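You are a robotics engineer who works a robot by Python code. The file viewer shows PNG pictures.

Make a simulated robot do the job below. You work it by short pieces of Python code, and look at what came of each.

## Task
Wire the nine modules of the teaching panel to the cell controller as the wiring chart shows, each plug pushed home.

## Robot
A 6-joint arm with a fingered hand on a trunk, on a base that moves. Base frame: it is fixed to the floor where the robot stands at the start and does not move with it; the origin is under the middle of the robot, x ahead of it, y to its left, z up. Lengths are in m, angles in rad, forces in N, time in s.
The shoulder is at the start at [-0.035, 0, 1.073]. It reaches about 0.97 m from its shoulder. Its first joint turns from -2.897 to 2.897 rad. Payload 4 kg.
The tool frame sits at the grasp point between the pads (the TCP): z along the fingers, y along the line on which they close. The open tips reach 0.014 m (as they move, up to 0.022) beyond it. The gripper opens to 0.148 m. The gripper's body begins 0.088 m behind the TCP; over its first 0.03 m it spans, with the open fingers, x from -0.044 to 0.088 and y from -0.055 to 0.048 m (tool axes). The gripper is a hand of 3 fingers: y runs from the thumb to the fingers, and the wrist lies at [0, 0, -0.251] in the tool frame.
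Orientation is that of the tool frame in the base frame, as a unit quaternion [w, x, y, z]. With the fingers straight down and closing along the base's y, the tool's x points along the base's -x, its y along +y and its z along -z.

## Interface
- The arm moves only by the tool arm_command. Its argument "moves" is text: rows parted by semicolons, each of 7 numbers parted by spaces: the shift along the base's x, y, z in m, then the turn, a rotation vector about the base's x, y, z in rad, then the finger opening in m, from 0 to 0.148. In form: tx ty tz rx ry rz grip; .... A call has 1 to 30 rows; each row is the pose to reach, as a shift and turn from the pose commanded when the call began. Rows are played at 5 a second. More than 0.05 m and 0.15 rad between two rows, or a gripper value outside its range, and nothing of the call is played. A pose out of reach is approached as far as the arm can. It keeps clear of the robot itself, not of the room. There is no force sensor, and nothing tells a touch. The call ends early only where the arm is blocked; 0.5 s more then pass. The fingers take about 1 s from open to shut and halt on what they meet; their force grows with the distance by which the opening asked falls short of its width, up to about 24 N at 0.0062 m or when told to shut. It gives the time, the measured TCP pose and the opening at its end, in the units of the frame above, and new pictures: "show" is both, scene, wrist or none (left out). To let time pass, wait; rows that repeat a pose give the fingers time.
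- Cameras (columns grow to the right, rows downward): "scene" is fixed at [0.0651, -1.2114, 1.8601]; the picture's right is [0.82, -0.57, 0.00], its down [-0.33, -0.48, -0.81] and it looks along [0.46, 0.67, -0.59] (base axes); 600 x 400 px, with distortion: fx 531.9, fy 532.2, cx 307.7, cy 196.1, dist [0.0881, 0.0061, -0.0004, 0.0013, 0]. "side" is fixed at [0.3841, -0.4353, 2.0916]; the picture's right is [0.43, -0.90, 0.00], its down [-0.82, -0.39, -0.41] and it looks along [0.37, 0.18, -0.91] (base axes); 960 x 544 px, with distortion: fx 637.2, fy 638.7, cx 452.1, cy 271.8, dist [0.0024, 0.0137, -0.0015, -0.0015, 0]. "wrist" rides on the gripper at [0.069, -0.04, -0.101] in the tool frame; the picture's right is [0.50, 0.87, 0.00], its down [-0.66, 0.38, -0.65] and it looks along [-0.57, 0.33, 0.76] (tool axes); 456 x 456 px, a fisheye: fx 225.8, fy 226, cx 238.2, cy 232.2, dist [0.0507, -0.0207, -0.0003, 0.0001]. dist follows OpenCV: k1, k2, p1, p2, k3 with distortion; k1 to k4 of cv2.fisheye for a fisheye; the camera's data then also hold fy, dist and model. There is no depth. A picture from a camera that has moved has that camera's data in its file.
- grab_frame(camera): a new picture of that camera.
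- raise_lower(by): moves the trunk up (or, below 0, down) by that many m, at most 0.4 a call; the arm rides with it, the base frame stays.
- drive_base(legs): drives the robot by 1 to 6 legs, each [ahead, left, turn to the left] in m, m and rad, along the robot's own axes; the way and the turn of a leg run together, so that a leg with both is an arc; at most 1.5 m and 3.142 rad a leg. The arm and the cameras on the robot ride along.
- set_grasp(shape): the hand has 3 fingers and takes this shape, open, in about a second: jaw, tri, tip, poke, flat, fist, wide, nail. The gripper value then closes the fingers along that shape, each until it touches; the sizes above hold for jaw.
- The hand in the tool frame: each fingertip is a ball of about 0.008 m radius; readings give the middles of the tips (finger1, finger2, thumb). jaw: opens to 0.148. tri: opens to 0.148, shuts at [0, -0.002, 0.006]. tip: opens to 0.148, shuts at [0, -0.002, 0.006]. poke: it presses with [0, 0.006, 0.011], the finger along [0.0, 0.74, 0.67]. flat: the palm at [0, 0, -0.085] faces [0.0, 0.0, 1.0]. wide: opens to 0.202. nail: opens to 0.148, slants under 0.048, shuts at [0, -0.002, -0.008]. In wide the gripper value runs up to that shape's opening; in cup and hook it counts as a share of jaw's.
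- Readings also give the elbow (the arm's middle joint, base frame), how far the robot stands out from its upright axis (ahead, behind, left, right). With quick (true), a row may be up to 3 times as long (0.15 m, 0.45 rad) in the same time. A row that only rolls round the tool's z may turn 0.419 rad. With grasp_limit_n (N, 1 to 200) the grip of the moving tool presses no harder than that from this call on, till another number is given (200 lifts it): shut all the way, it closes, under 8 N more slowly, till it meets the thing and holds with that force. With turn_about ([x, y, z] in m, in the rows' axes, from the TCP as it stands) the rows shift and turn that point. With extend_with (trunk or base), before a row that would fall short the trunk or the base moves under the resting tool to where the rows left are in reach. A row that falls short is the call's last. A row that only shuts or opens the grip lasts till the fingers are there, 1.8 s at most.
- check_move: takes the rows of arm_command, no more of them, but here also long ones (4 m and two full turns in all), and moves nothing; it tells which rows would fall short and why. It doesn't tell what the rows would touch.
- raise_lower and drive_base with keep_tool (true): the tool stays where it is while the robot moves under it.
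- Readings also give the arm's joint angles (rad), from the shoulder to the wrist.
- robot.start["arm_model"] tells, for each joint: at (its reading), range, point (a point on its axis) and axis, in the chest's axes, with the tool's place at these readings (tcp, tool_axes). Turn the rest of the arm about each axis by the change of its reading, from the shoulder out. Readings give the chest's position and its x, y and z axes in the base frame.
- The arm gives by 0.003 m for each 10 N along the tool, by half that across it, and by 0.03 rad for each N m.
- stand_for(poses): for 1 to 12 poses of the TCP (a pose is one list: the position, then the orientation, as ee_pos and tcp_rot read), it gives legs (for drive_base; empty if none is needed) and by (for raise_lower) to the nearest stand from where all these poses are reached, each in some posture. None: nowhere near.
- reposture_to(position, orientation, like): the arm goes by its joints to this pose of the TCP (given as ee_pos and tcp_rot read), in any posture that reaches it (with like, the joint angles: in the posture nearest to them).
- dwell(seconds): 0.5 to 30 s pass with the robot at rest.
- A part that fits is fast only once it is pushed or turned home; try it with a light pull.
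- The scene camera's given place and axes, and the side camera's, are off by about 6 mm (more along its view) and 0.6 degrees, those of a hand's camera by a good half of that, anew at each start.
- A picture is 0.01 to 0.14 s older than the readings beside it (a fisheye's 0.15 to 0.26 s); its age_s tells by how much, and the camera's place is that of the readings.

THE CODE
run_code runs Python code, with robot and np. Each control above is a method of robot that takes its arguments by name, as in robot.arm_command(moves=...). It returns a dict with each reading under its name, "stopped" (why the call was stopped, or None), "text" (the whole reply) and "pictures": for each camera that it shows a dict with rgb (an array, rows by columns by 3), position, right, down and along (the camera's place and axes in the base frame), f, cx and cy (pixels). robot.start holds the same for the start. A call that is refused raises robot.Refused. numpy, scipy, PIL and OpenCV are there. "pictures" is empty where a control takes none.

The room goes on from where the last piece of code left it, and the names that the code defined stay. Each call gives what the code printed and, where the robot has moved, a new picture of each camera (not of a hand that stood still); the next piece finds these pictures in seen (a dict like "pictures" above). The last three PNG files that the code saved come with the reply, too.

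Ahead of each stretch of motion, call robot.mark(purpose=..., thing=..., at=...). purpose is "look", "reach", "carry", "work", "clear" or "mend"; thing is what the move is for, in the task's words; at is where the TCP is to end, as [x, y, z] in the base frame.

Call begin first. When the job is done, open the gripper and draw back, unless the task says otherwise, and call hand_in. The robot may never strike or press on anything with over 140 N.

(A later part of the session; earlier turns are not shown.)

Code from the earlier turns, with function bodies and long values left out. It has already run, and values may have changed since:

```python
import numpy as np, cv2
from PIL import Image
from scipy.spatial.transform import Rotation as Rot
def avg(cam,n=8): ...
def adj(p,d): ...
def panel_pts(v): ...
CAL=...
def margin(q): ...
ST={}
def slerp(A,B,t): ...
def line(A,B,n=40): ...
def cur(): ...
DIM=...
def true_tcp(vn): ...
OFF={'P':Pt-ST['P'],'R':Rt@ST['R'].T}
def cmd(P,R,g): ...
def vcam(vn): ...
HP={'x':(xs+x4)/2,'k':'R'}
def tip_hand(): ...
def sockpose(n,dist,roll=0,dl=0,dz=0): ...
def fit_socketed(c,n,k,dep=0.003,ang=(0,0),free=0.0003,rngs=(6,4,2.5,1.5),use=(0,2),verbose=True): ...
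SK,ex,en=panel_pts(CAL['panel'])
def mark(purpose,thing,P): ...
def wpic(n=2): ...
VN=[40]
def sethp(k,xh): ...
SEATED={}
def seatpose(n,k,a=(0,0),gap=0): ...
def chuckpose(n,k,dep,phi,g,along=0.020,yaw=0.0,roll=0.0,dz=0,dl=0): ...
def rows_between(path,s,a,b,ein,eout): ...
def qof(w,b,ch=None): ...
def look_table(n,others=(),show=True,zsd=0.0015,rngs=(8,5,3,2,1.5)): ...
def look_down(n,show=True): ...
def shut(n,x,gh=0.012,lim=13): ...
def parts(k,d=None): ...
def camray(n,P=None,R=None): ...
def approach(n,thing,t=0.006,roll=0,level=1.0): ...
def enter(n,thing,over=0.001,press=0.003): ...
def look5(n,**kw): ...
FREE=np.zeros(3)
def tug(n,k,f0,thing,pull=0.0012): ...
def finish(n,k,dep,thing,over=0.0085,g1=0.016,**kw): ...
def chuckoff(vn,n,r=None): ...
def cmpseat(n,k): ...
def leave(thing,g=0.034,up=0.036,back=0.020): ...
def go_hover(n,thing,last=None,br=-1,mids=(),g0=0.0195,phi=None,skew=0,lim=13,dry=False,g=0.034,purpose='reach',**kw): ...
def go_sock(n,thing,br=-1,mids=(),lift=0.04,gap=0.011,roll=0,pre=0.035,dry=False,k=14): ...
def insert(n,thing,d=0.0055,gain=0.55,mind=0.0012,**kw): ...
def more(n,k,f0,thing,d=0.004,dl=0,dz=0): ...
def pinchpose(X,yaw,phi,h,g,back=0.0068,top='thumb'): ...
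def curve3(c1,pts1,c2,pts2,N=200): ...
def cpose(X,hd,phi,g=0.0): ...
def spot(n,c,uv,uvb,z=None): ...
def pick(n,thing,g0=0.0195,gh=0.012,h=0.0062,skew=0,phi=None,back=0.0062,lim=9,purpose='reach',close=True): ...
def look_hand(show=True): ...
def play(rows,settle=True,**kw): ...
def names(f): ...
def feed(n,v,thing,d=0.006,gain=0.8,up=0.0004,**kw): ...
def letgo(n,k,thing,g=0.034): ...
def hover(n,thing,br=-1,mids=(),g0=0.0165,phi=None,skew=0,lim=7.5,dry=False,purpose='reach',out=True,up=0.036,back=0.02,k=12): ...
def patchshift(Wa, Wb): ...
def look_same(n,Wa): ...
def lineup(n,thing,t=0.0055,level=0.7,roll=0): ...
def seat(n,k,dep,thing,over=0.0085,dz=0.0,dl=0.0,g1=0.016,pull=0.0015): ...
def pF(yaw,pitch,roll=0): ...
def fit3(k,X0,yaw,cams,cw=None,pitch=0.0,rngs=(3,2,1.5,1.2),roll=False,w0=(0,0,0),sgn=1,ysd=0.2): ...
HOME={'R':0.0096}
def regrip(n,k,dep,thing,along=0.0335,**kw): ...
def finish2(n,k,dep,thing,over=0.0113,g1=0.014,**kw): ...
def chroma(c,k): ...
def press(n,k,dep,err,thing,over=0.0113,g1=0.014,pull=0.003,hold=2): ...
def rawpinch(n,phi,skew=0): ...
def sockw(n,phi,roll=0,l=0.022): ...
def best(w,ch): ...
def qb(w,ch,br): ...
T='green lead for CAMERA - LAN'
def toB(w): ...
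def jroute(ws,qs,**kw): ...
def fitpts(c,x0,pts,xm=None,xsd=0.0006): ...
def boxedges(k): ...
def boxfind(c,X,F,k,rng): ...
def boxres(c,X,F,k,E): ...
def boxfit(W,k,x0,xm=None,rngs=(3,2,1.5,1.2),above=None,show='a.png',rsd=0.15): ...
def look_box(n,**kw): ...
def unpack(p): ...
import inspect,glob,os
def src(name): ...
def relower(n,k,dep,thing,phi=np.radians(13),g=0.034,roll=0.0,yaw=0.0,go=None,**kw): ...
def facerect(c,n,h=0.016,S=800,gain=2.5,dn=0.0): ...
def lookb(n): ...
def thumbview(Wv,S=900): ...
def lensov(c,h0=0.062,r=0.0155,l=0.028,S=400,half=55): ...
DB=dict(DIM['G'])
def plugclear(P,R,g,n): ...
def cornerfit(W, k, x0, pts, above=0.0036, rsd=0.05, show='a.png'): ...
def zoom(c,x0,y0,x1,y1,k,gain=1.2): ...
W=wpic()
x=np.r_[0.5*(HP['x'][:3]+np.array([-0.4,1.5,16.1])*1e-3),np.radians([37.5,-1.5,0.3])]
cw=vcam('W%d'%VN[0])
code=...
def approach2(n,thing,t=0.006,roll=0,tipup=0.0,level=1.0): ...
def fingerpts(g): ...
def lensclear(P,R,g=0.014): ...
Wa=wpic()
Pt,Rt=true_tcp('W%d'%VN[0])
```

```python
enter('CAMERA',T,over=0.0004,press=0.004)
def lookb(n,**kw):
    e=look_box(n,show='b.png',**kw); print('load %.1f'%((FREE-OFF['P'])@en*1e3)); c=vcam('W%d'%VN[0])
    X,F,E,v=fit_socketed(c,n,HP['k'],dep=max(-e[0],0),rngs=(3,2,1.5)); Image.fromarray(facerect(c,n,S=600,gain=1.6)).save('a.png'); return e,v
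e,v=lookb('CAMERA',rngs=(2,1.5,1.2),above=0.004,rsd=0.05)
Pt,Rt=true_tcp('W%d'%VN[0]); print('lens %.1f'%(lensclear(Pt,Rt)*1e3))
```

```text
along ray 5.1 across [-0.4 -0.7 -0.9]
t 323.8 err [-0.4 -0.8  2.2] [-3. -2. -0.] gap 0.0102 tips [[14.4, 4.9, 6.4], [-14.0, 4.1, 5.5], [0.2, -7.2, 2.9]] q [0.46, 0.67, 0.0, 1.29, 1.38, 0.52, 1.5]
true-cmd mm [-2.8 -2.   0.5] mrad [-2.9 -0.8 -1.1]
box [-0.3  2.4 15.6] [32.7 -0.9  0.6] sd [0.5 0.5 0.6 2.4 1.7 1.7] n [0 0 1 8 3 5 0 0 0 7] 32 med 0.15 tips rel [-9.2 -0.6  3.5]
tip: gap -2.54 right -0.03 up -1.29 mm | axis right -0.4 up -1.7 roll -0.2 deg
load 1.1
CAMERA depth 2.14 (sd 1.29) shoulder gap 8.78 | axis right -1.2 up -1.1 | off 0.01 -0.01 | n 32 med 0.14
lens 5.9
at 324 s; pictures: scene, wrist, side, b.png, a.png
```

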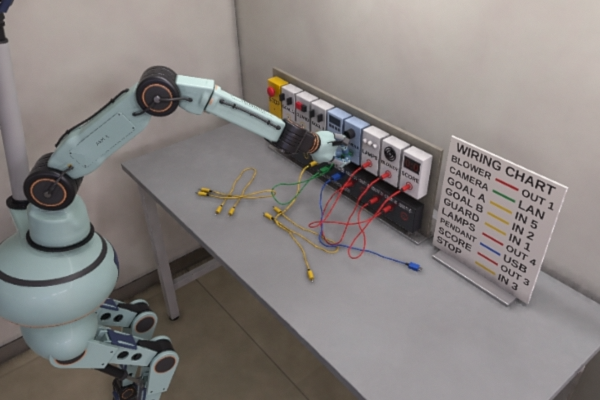

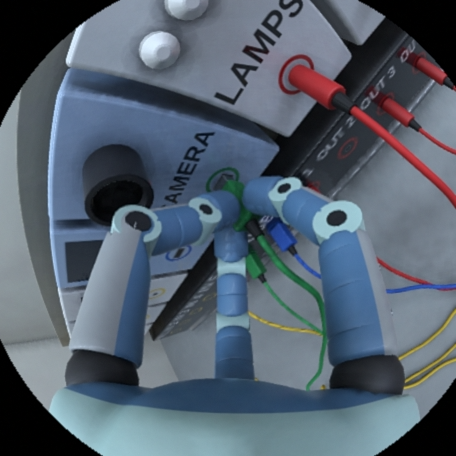

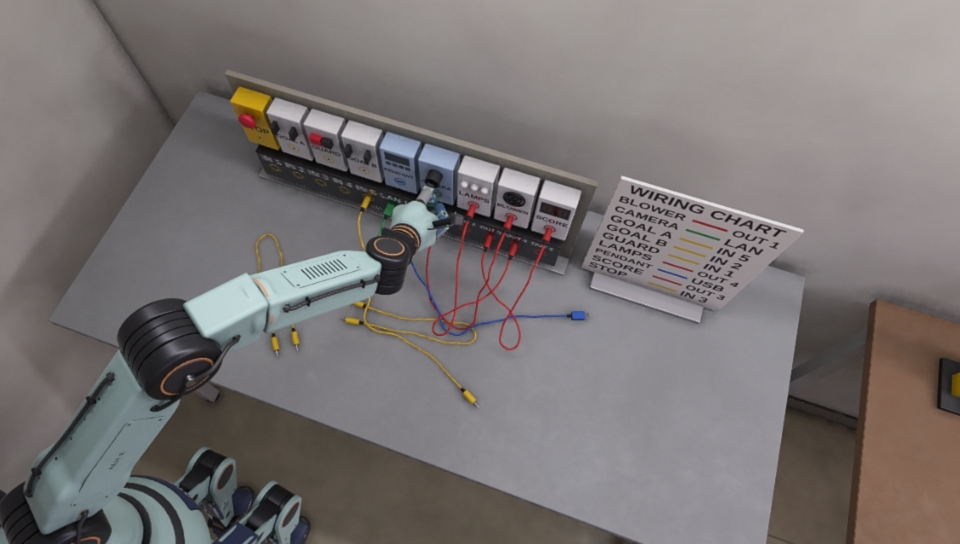

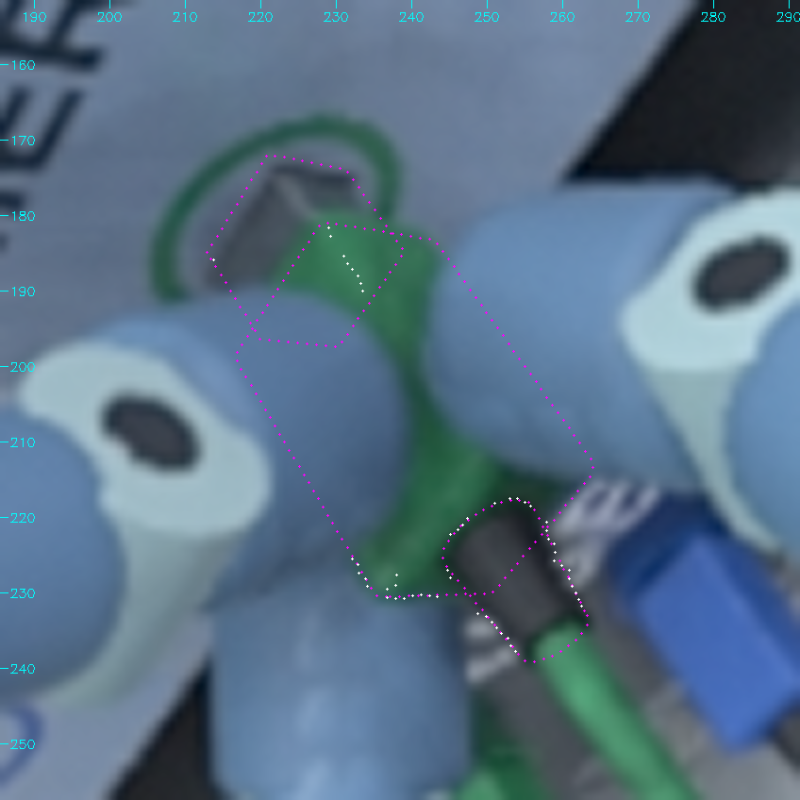

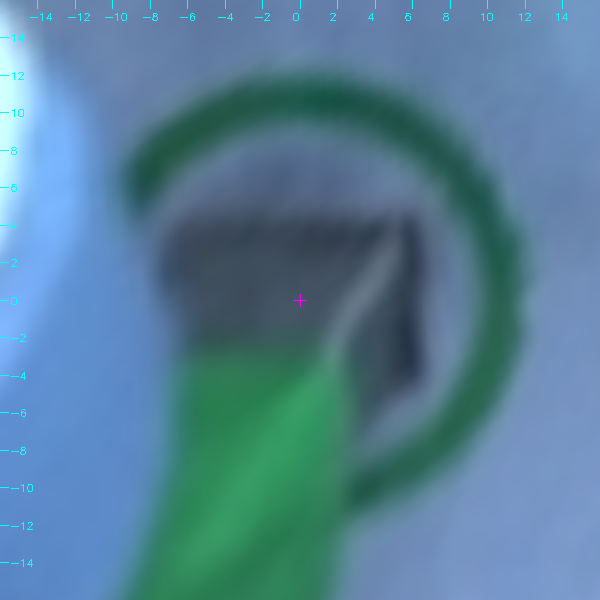

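```python
feed('CAMERA',v,T,d=0.0042,gain=0.4,up=-0.0002,grasp_limit_n=11)
e,v=lookb('CAMERA',rngs=(2,1.5,1.2),above=0.004,rsd=0.05)
Pt,Rt=true_tcp('W%d'%VN[0]); print('lens %.1f open %.1f'%(lensclear(Pt,Rt)*1e3,lensclear(Pt,Rt,0.022)*1e3))
```

```text
t 325.0 err [-3.6 -1.8  1.8] [-0. -1. -2.] gap 0.0117 tips [[14.5, 4.7, 4.1], [-14.0, 4.1, 5.5], [0.0, -6.4, 1.7]] q [0.46, 0.68, 0.0, 1.28, 1.36, 0.52, 1.51]
true-cmd mm [-5.1 -2.4  0.7] mrad [-2.2 -1.2 -2.9]
box [-0.2  2.5 14.7] [33.4 -1.3 -0. ] sd [0.5 0.5 0.6 2.5 1.7 2. ] n [2 0 0 6 6 5 0 0 0 7] 33 med 0.21 tips rel [-9.3 -0.6  3.9]
tip: gap -3.70 right 0.31 up -0.64 mm | axis right 0.0 up -0.9 roll -0.7 deg
load 3.4
CAMERA depth 2.91 (sd 1.29) shoulder gap 8.01 | axis right -1.7 up -2.2 | off 0.01 -0.01 | n 35 med 0.19
lens 4.2 open -0.6
at 325 s; pictures: scene, wrist, side, b.png, a.png
```

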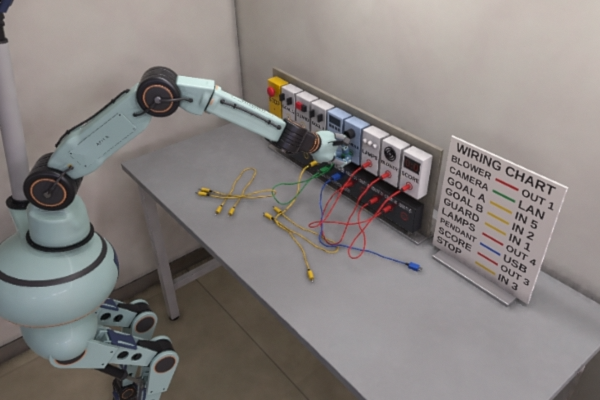

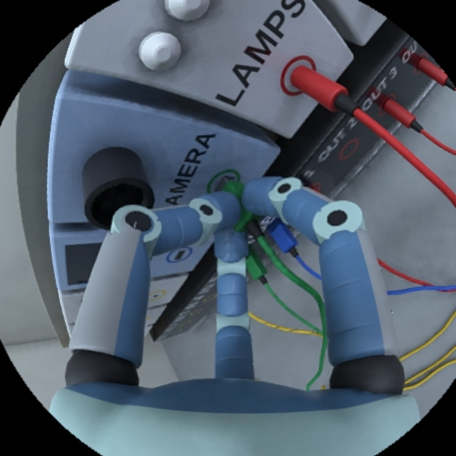

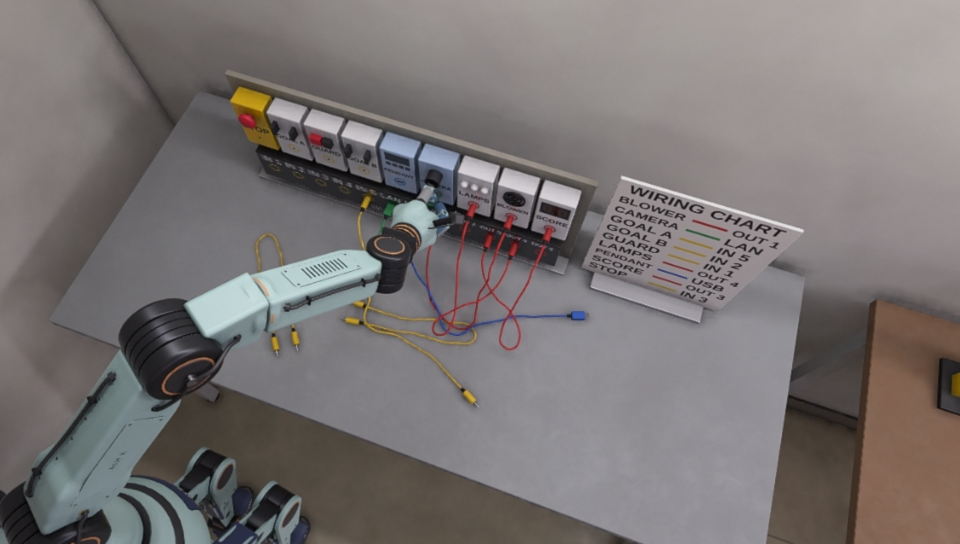

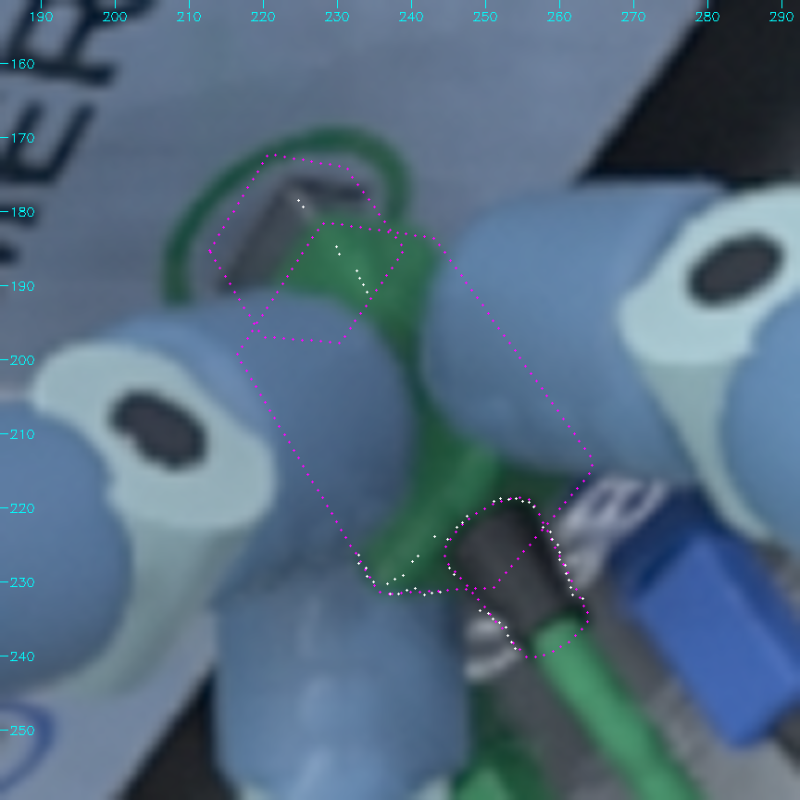

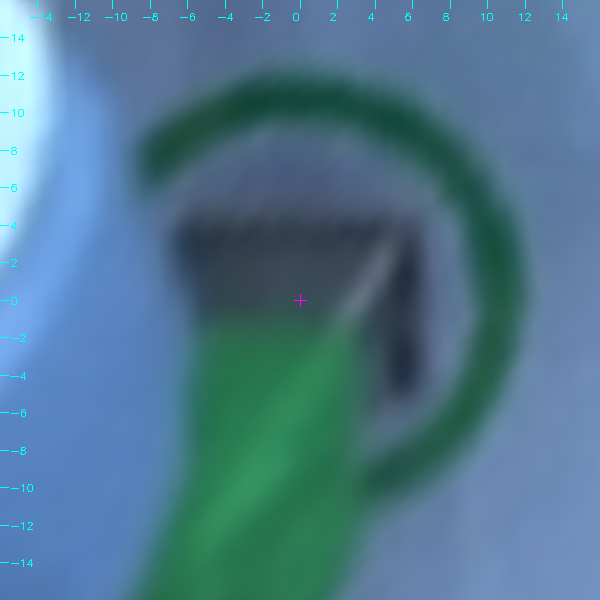

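```python
v[1:3]=[-0.01,-0.02]
feed('CAMERA',v,T,d=0.0018,gain=0.4,up=-0.0001,grasp_limit_n=11)
e,v=lookb('CAMERA',rngs=(2,1.5,1.2),above=0.004,rsd=0.05)
Pt,Rt=true_tcp('W%d'%VN[0]); print('lens %.1f open %.1f'%(lensclear(Pt,Rt)*1e3,lensclear(Pt,Rt,0.022)*1e3))
for d in (0,3,-3,6,-6,9,-9):
    for ph_ in (13,16,19):
        q=qof(chuckpose('CAMERA','G',0.005,np.radians(ph_),0.03,along=0.04,yaw=np.radians(d)),1); print(d,ph_,np.round(q[4:],2),'%.2f'%margin(q),end=' | ')
    print()
```

```text
t 325.9 err [-3.9 -2.4  1.6] [-3. -2. -0.] gap 0.0117 tips [[14.5, 4.7, 4.1], [-12.9, 3.9, 5.1], [0.0, -6.4, 1.7]] q [0.46, 0.68, 0.0, 1.27, 1.36, 0.52, 1.52]
true-cmd mm [-5.2 -2.5  0.7] mrad [-3.1  0.1 -2.4]
box [ 0.3  2.2 13.4] [35.4 -2.1  0.7] sd [0.5 0.5 0.6 1.9 1.3 1.8] n [1 0 0 9 5 5 0 0 0 6] 34 med 0.18 tips rel [-8.3 -0.7  3.4]
tip: gap -4.39 right 1.13 up 0.70 mm | axis right 0.8 up 1.0 roll -0.0 deg
load 3.5
CAMERA depth 4.22 (sd 1.29) shoulder gap 6.69 | axis right -1.5 up -1.1 | off -0.00 -0.00 | n 33 med 0.16
lens 2.7 open -1.9
0 13 [2.27 0.82 0.63] 0.59 | 0 16 [2.2  0.76 0.69] 0.66 | 0 19 [2.12 0.7  0.77] 0.74 | 
3 13 [2.18 0.85 0.68] 0.68 | 3 16 [2.12 0.79 0.75] 0.75 | 3 19 [2.04 0.74 0.82] 0.83 | 
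-3 13 [2.36 0.79 0.57] 0.50 | -3 16 [2.3  0.72 0.63] 0.57 | -3 19 [2.22 0.66 0.71] 0.64 | 
6 13 [2.1  0.88 0.74] 0.76 | 6 16 [2.03 0.83 0.8 ] 0.83 | 6 19 [1.96 0.78 0.87] 0.91 | 
-6 13 [2.46 0.76 0.51] 0.41 | -6 16 [2.4  0.69 0.57] 0.47 | -6 19 [2.32 0.63 0.64] 0.54 | 
9 13 [2.03 0.92 0.79] 0.84 | 9 16 [1.96 0.87 0.85] 0.90 | 9 19 [1.88 0.83 0.92] 0.98 | 
-9 13 [2.56 0.74 0.44] 0.30 | -9 16 [2.5  0.66 0.5 ] 0.36 | -9 19 [2.43 0.59 0.57] 0.43 |
at 326 s; pictures: scene, wrist, side, b.png, a.png
```

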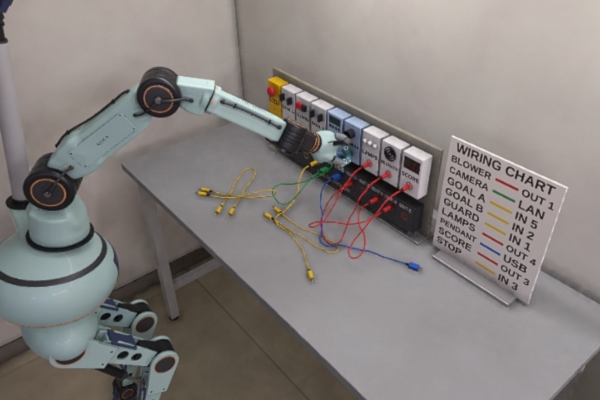

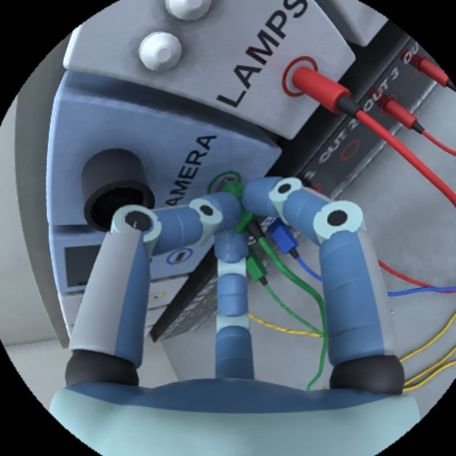

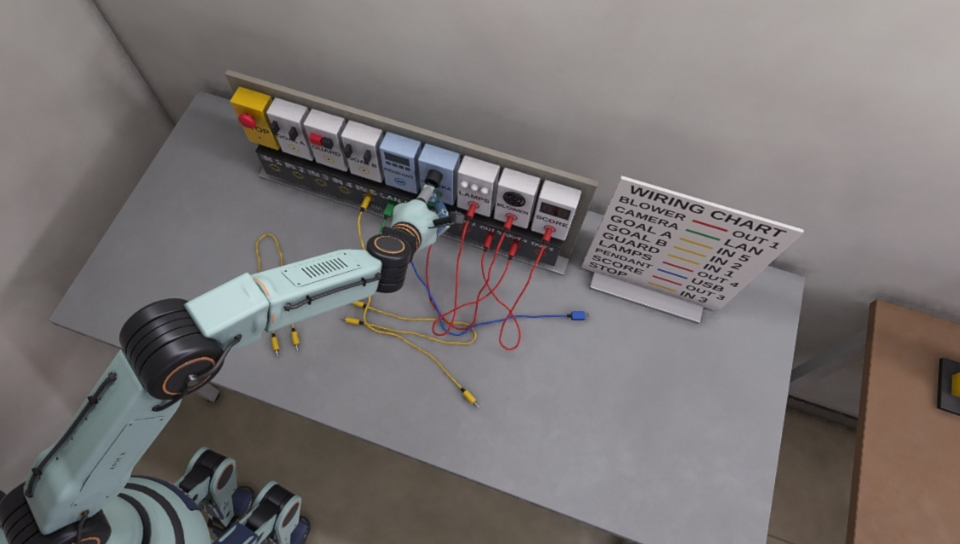

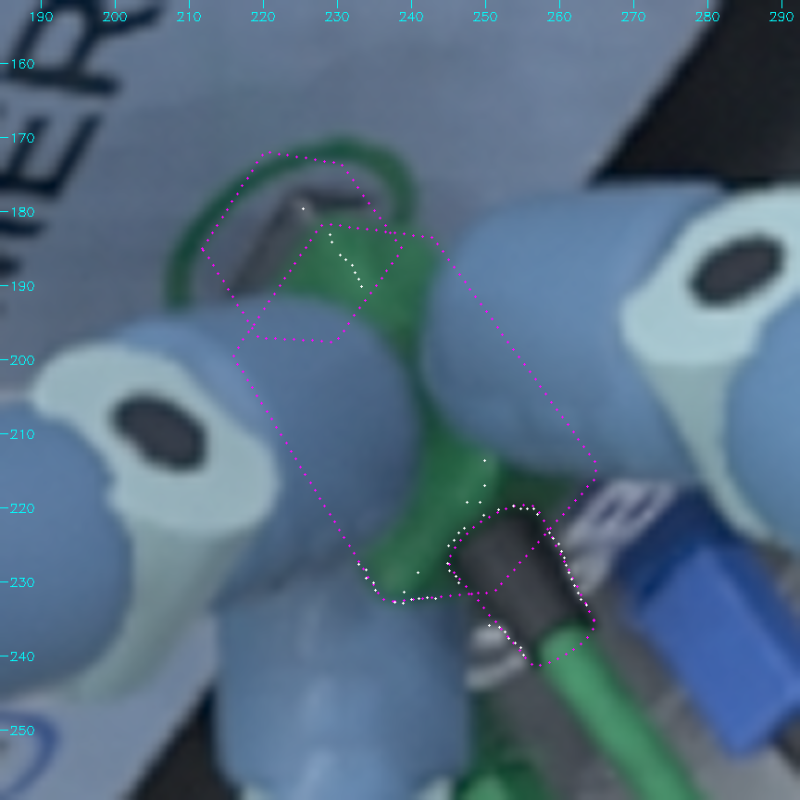

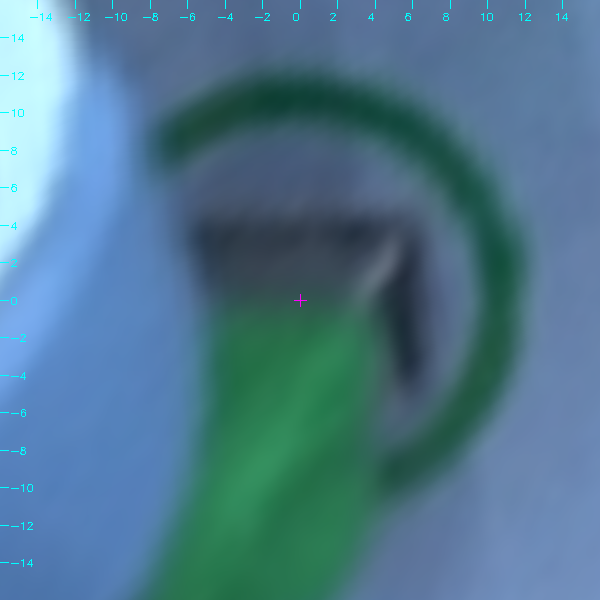

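```python
DIM['G']=dict(DB)
v,err=regrip('CAMERA','G',0.0056,T,along=0.040,go=0.020); print(v,err)
Image.fromarray(facerect(vcam('W%d'%VN[0]),'CAMERA',S=600,gain=1.6)).save('b.png')
```

```text
adjust 0
rows 4 clear table/panel/chart/wall [0.157 0.011 0.258 0.738]
 margin 0.59 max dq [0.01 0.02 0.   0.1  0.32 0.11 0.31] end q [0.5  0.7  0.   1.55 2.28 0.82 0.62]
t 327.6 err [-1.  -1.1  0.7] [-6. -1. -1.] gap 0.0305 tips [[20.2, 11.5, 6.2], [-20.0, 11.0, 6.0], [-0.1, -23.7, 5.9]] q [0.5, 0.7, 0.0, 1.56, 2.28, 0.83, 0.61]
true-cmd mm [-1.5 -2.  -1.4] mrad [-6.2  8.5 -3.9]
CAMERA depth 4.57 (sd 1.81) shoulder gap 6.93 | axis right -0.2 up 1.3 | off -0.01 0.01 | n 13 med 0.10
   in hand [ 0.  -7.2 29. ] [14.8  0.4  0.3]
chuck off axis right/up [-0.1 -1.9] behind shoulder 39.8
[ 0.0046 -0.0034  0.022  -0.      0.    ] [-0.0001 -0.0019 -0.0002]
at 328 s; pictures: scene, wrist, side, a.png, b.png
```

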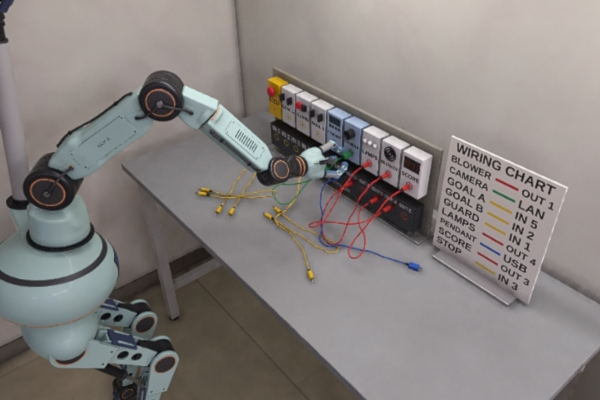

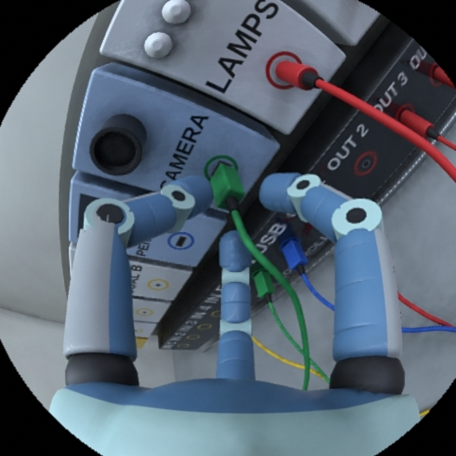

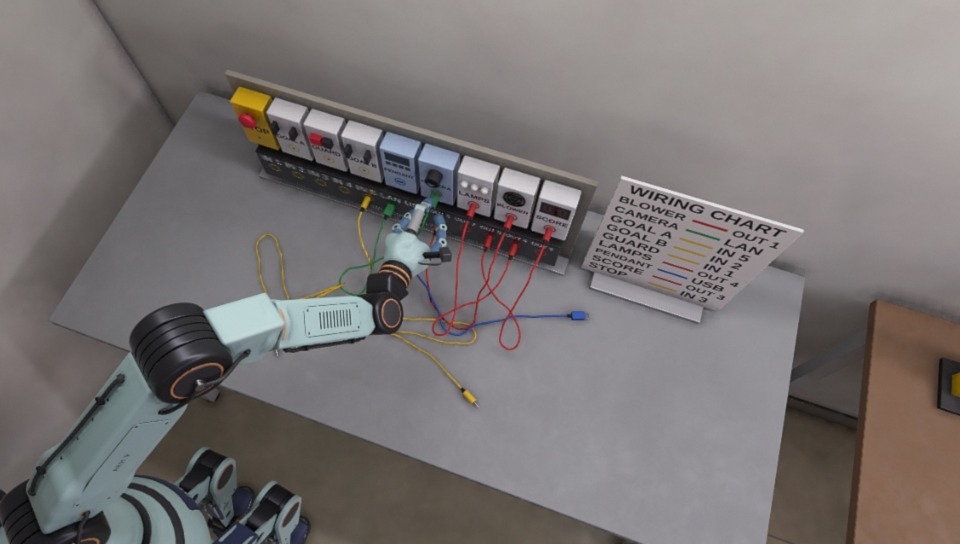

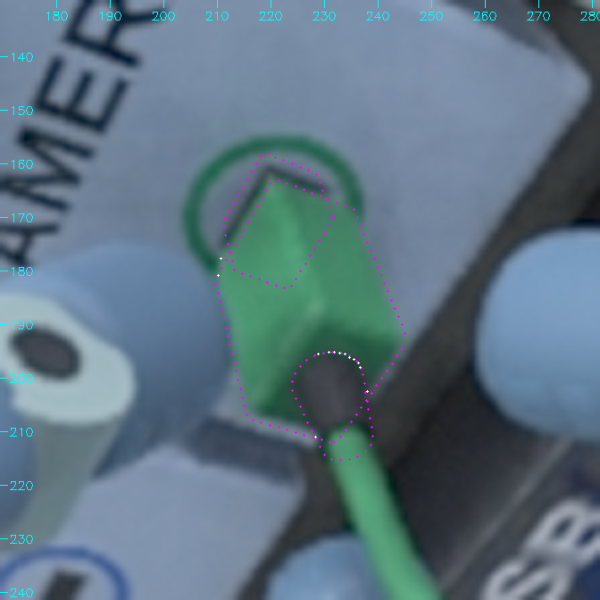

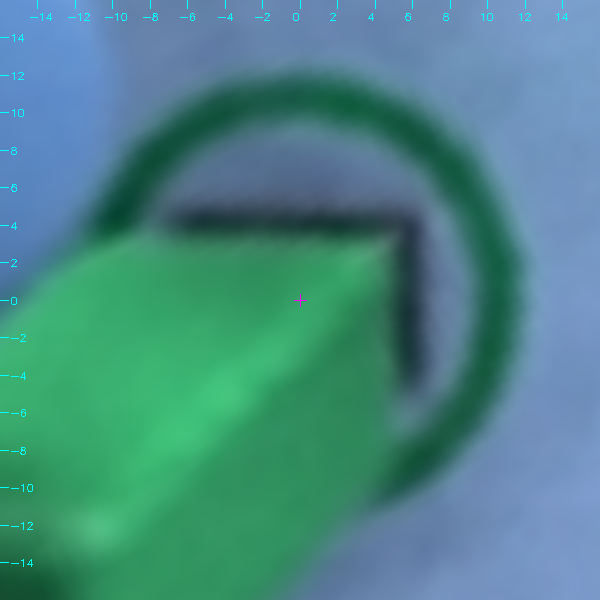

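```python
HOME.pop('G'); err2=np.array([-0.0001,-0.0016,0.0008])
v,f0=press('CAMERA','G',0.0056,err2,T,over=0.0145,g1=0.010)
os.replace('a.png','b.png'); Image.fromarray(facerect(vcam('W%d'%VN[0]),'CAMERA',S=600,gain=1.6)).save('a.png')
```

```text
t 330.3 err [-14.2  -3.5   0.9] [ 0.  1. -2.] gap 0.0006 tips [[6.7, 3.3, 5.8], [-6.8, 4.6, 6.7], [-0.5, -7.1, 5.8]] q [0.49, 0.72, 0.0, 1.51, 2.26, 0.8, 0.64]
true-cmd mm [-15.5  -4.8   0.8] mrad [-3.   0.2 -2.9]
Traceback (most recent call last):
  File "code283", line 2, in <module>
    v,f0=press('CAMERA','G',0.0056,err2,T,over=0.0145,g1=0.010)
         ~~~~~^^^^^^^^^^^^^^^^^^^^^^^^^^^^^^^^^^^^^^^^^^^^^^^^^
  File "code227", line 5, in press
    v=look_in(n,k,DIM[k]['pl']-0.001,rngs=(5,3,2,1.5)); print('load mm: camera %.1f readings %.1f'%((f0-OFF['P']@en)*1e3,(e0-(np.array(ST['r']['ee_pos'])-ST['P'])@en)*1e3))
  File "code68", line 15, in fit_socketed
    sd=np.sqrt(np.diag(np.linalg.inv(s.jac.T@s.jac)))
                       ~~~~~~~~~~~~~^^^^^^^^^^^^^^^
numpy.linalg.LinAlgError: Singular matrix
at 330 s; pictures: scene, wrist, side
```

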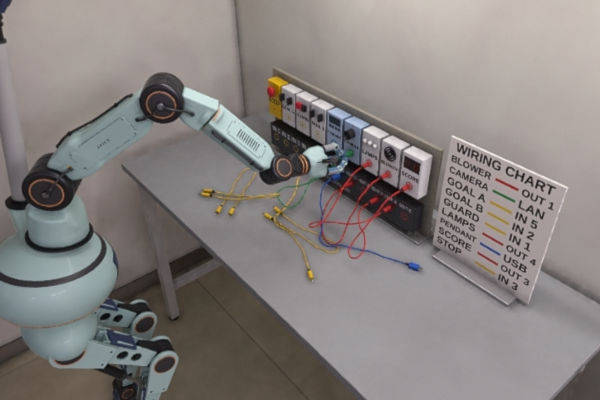

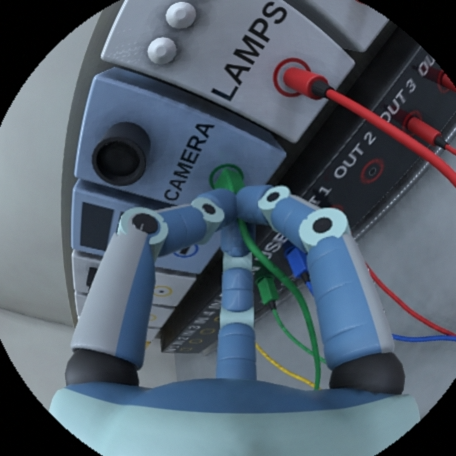

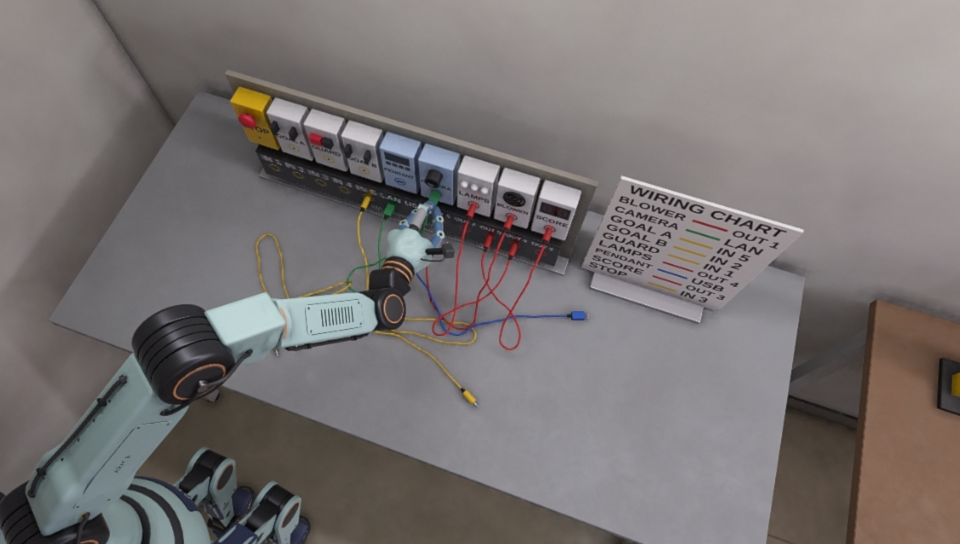

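```python
f0=-0.0017
Image.fromarray(facerect(vcam('W%d'%VN[0]),'CAMERA',S=600,gain=1.6)).save('a.png')
```

```text
at 330 s; pictures: a.png
```

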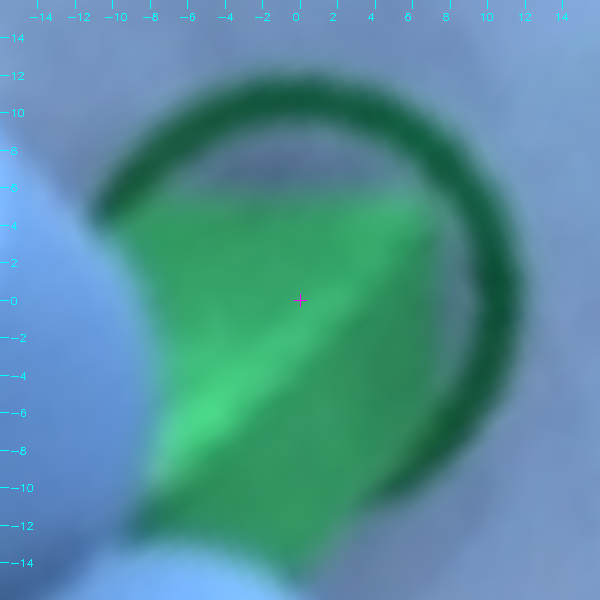

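```python
code='''
_fs=fit_socketed
def fit_socketed(c,n,k,dep=0.0,**kw):
    try: return _fs(c,n,k,dep=dep,**kw)
    except np.linalg.LinAlgError:
        print(n,'outline fit failed'); X,F=seatpose(n,k,np.zeros(2)); return X,F,np.zeros((0,3)),np.array([np.nan,0,0,0,0])
'''
open('lib40.py','w').write(code); exec(code)
try: v=tug('CAMERA','G',f0,T,0.003)
except Exception as e_: print('fit',e_)
Image.fromarray(np.hstack([facerect(vcam('W%d'%(VN[0]-1)),'CAMERA',S=500,gain=1.6),facerect(vcam('W%d'%VN[0]),'CAMERA',S=500,gain=1.6)])).save('b.png')
```

```text
t 331.1 err [ 0.2 -0.3  1.1] [-3. -5.  0.] gap 0.0002 tips [[6.7, 3.3, 5.8], [-6.8, 4.6, 6.7], [-0.5, -7.1, 5.8]] q [0.49, 0.7, 0.0, 1.54, 2.28, 0.82, 0.61]
true-cmd mm [-0.5 -1.5  0.2] mrad [-4.5 -3.1 -2.7]
CAMERA depth 17.39 (sd 5.76) shoulder gap -5.89 | axis right 2.7 up -0.8 | off 0.01 -0.03 | n 4 med 0.13
   in hand [ 0.  -6.5 37.1] [12.  -2.5  0.3]
pull mm 1.1
at 331 s; pictures: scene, wrist, side, a.png, b.png
```

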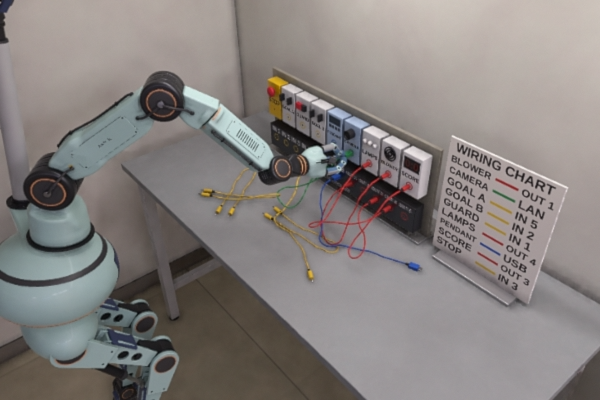

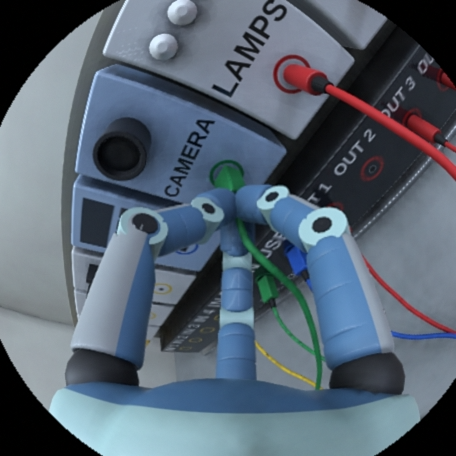

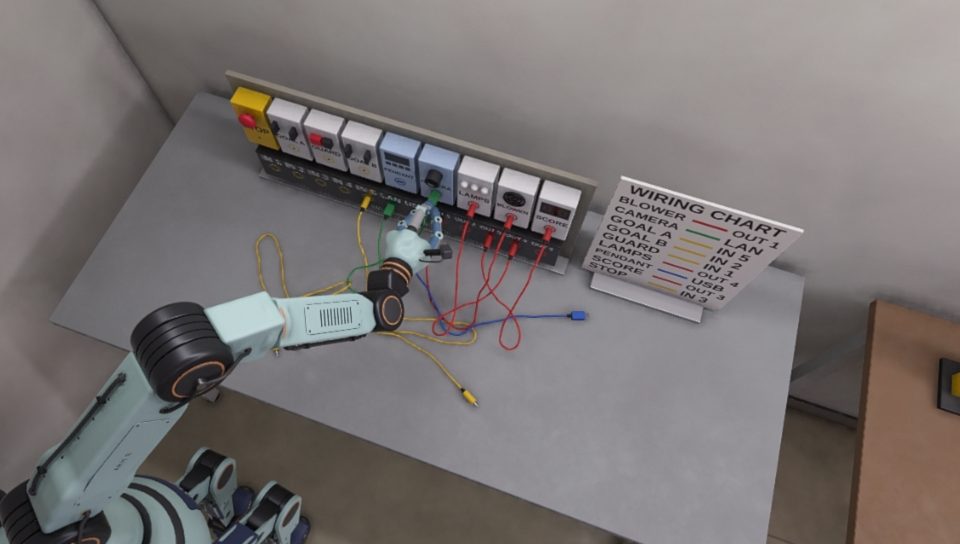

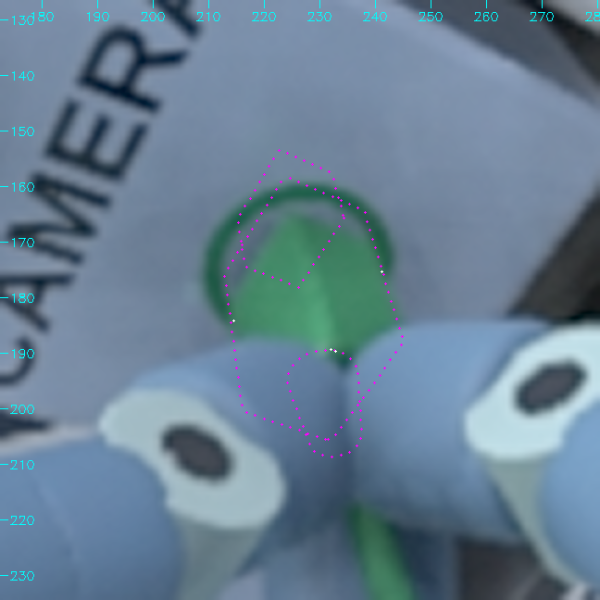

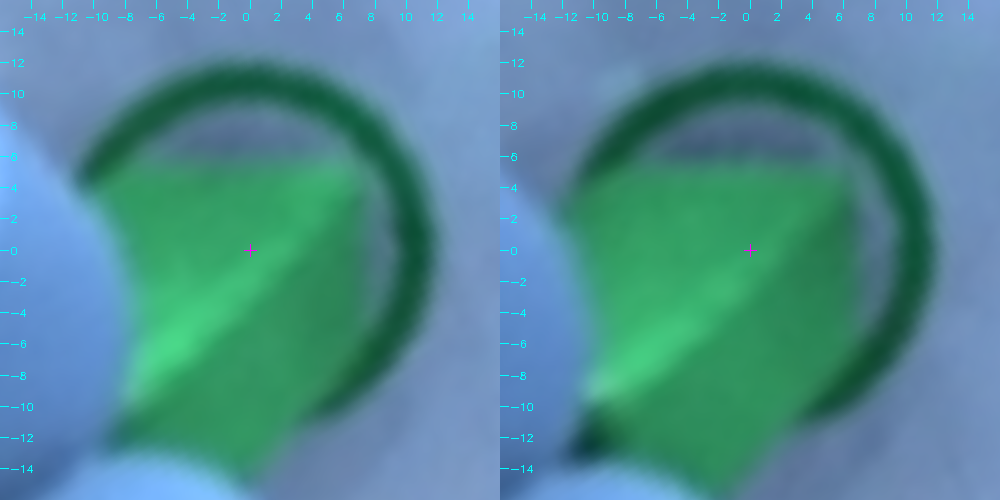

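```python
v=letgo('CAMERA','G',T,g=0.03); SEATED['CAMERA']='G'
c=vcam('W%d'%VN[0]); cl=vcam('W144'); print(VN[0])
Image.fromarray(np.vstack([np.hstack([facerect(c,'CAMERA',S=450,gain=1.6),facerect(c,'CAMERA',S=450,gain=1.6,dn=0.0275)]),np.hstack([facerect(cl,'LAN',S=450,gain=1.6),facerect(cl,'LAN',S=450,gain=1.6,dn=0.0275)])])).save('b.png')
```

```text
t 332.0 err [-0.7 -0.1 -0.7] [ 1. -2. -1.] gap 0.0324 tips [[20.9, 12.2, 4.6], [-20.7, 12.2, 6.6], [-0.4, -24.1, 6.3]] q [0.49, 0.71, 0.0, 1.53, 2.28, 0.82, 0.62]
true-cmd mm [-0.6 -0.5 -1.1] mrad [-3.2 -1.1 -0.8]
CAMERA depth 10.62 (sd 3.83) shoulder gap 0.88 | axis right 2.5 up 1.1 | off -0.05 0.05 | n 15 med 0.15
   in hand [ 0.7 -5.7 29.4] [14.1 -2.5  0.1]
LAMPS depth 9.64 (sd 0.54) shoulder gap -0.64 | axis right -1.7 up 1.9 | off 0.09 -0.19 | n 135 med 0.12
154
at 332 s; pictures: scene, wrist, side, a.png, b.png
```

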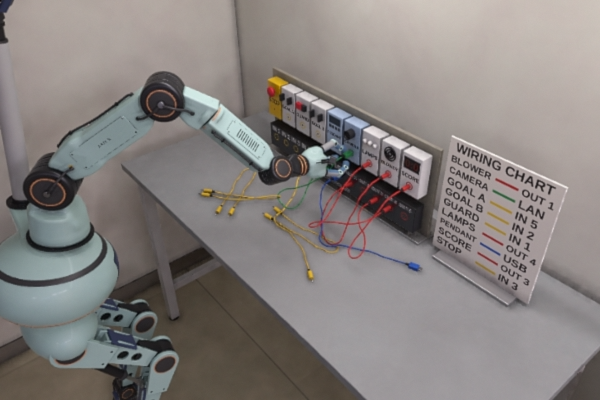

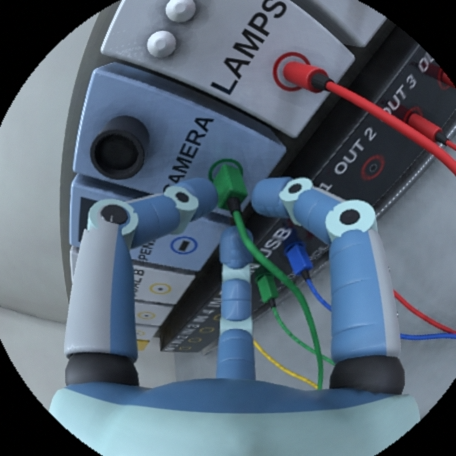

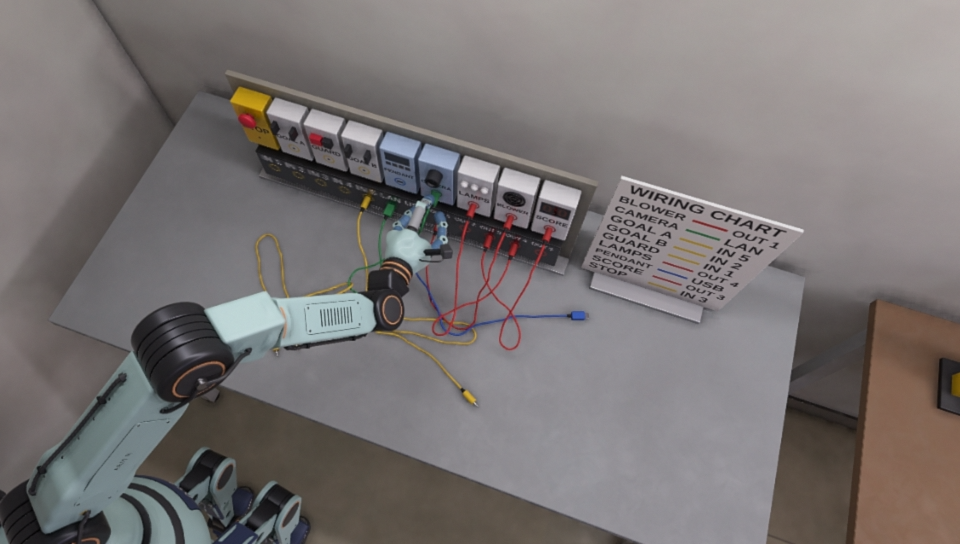

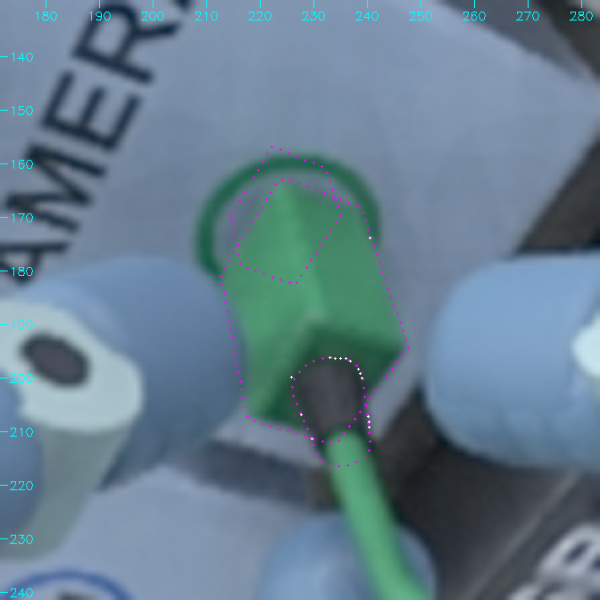

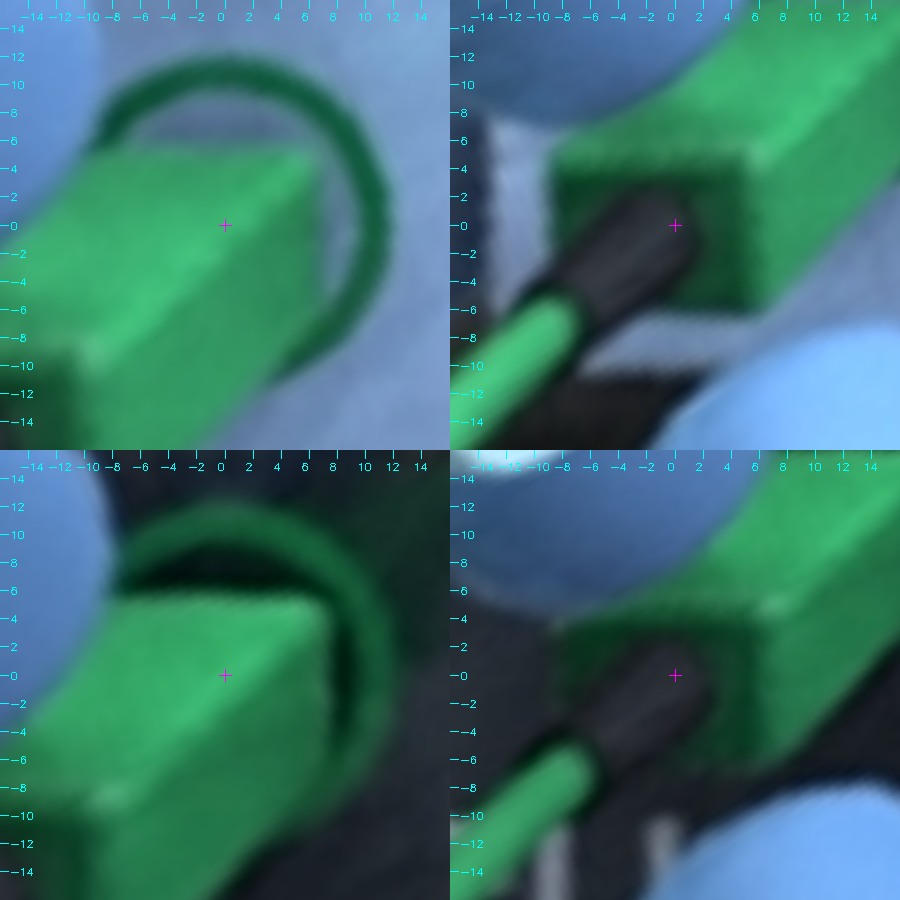

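```python
HOME['G']=0.011
S=adj(avg('side',8),CAL['S']); C=adj(avg('scene',8),CAL['C'])
Image.fromarray(zoom(C,180,155,330,255,8)).save('a.png'); Image.fromarray(zoom(S,230,220,500,420,5)).save('b.png')
```

```text
at 332 s; pictures: a.png, b.png
```

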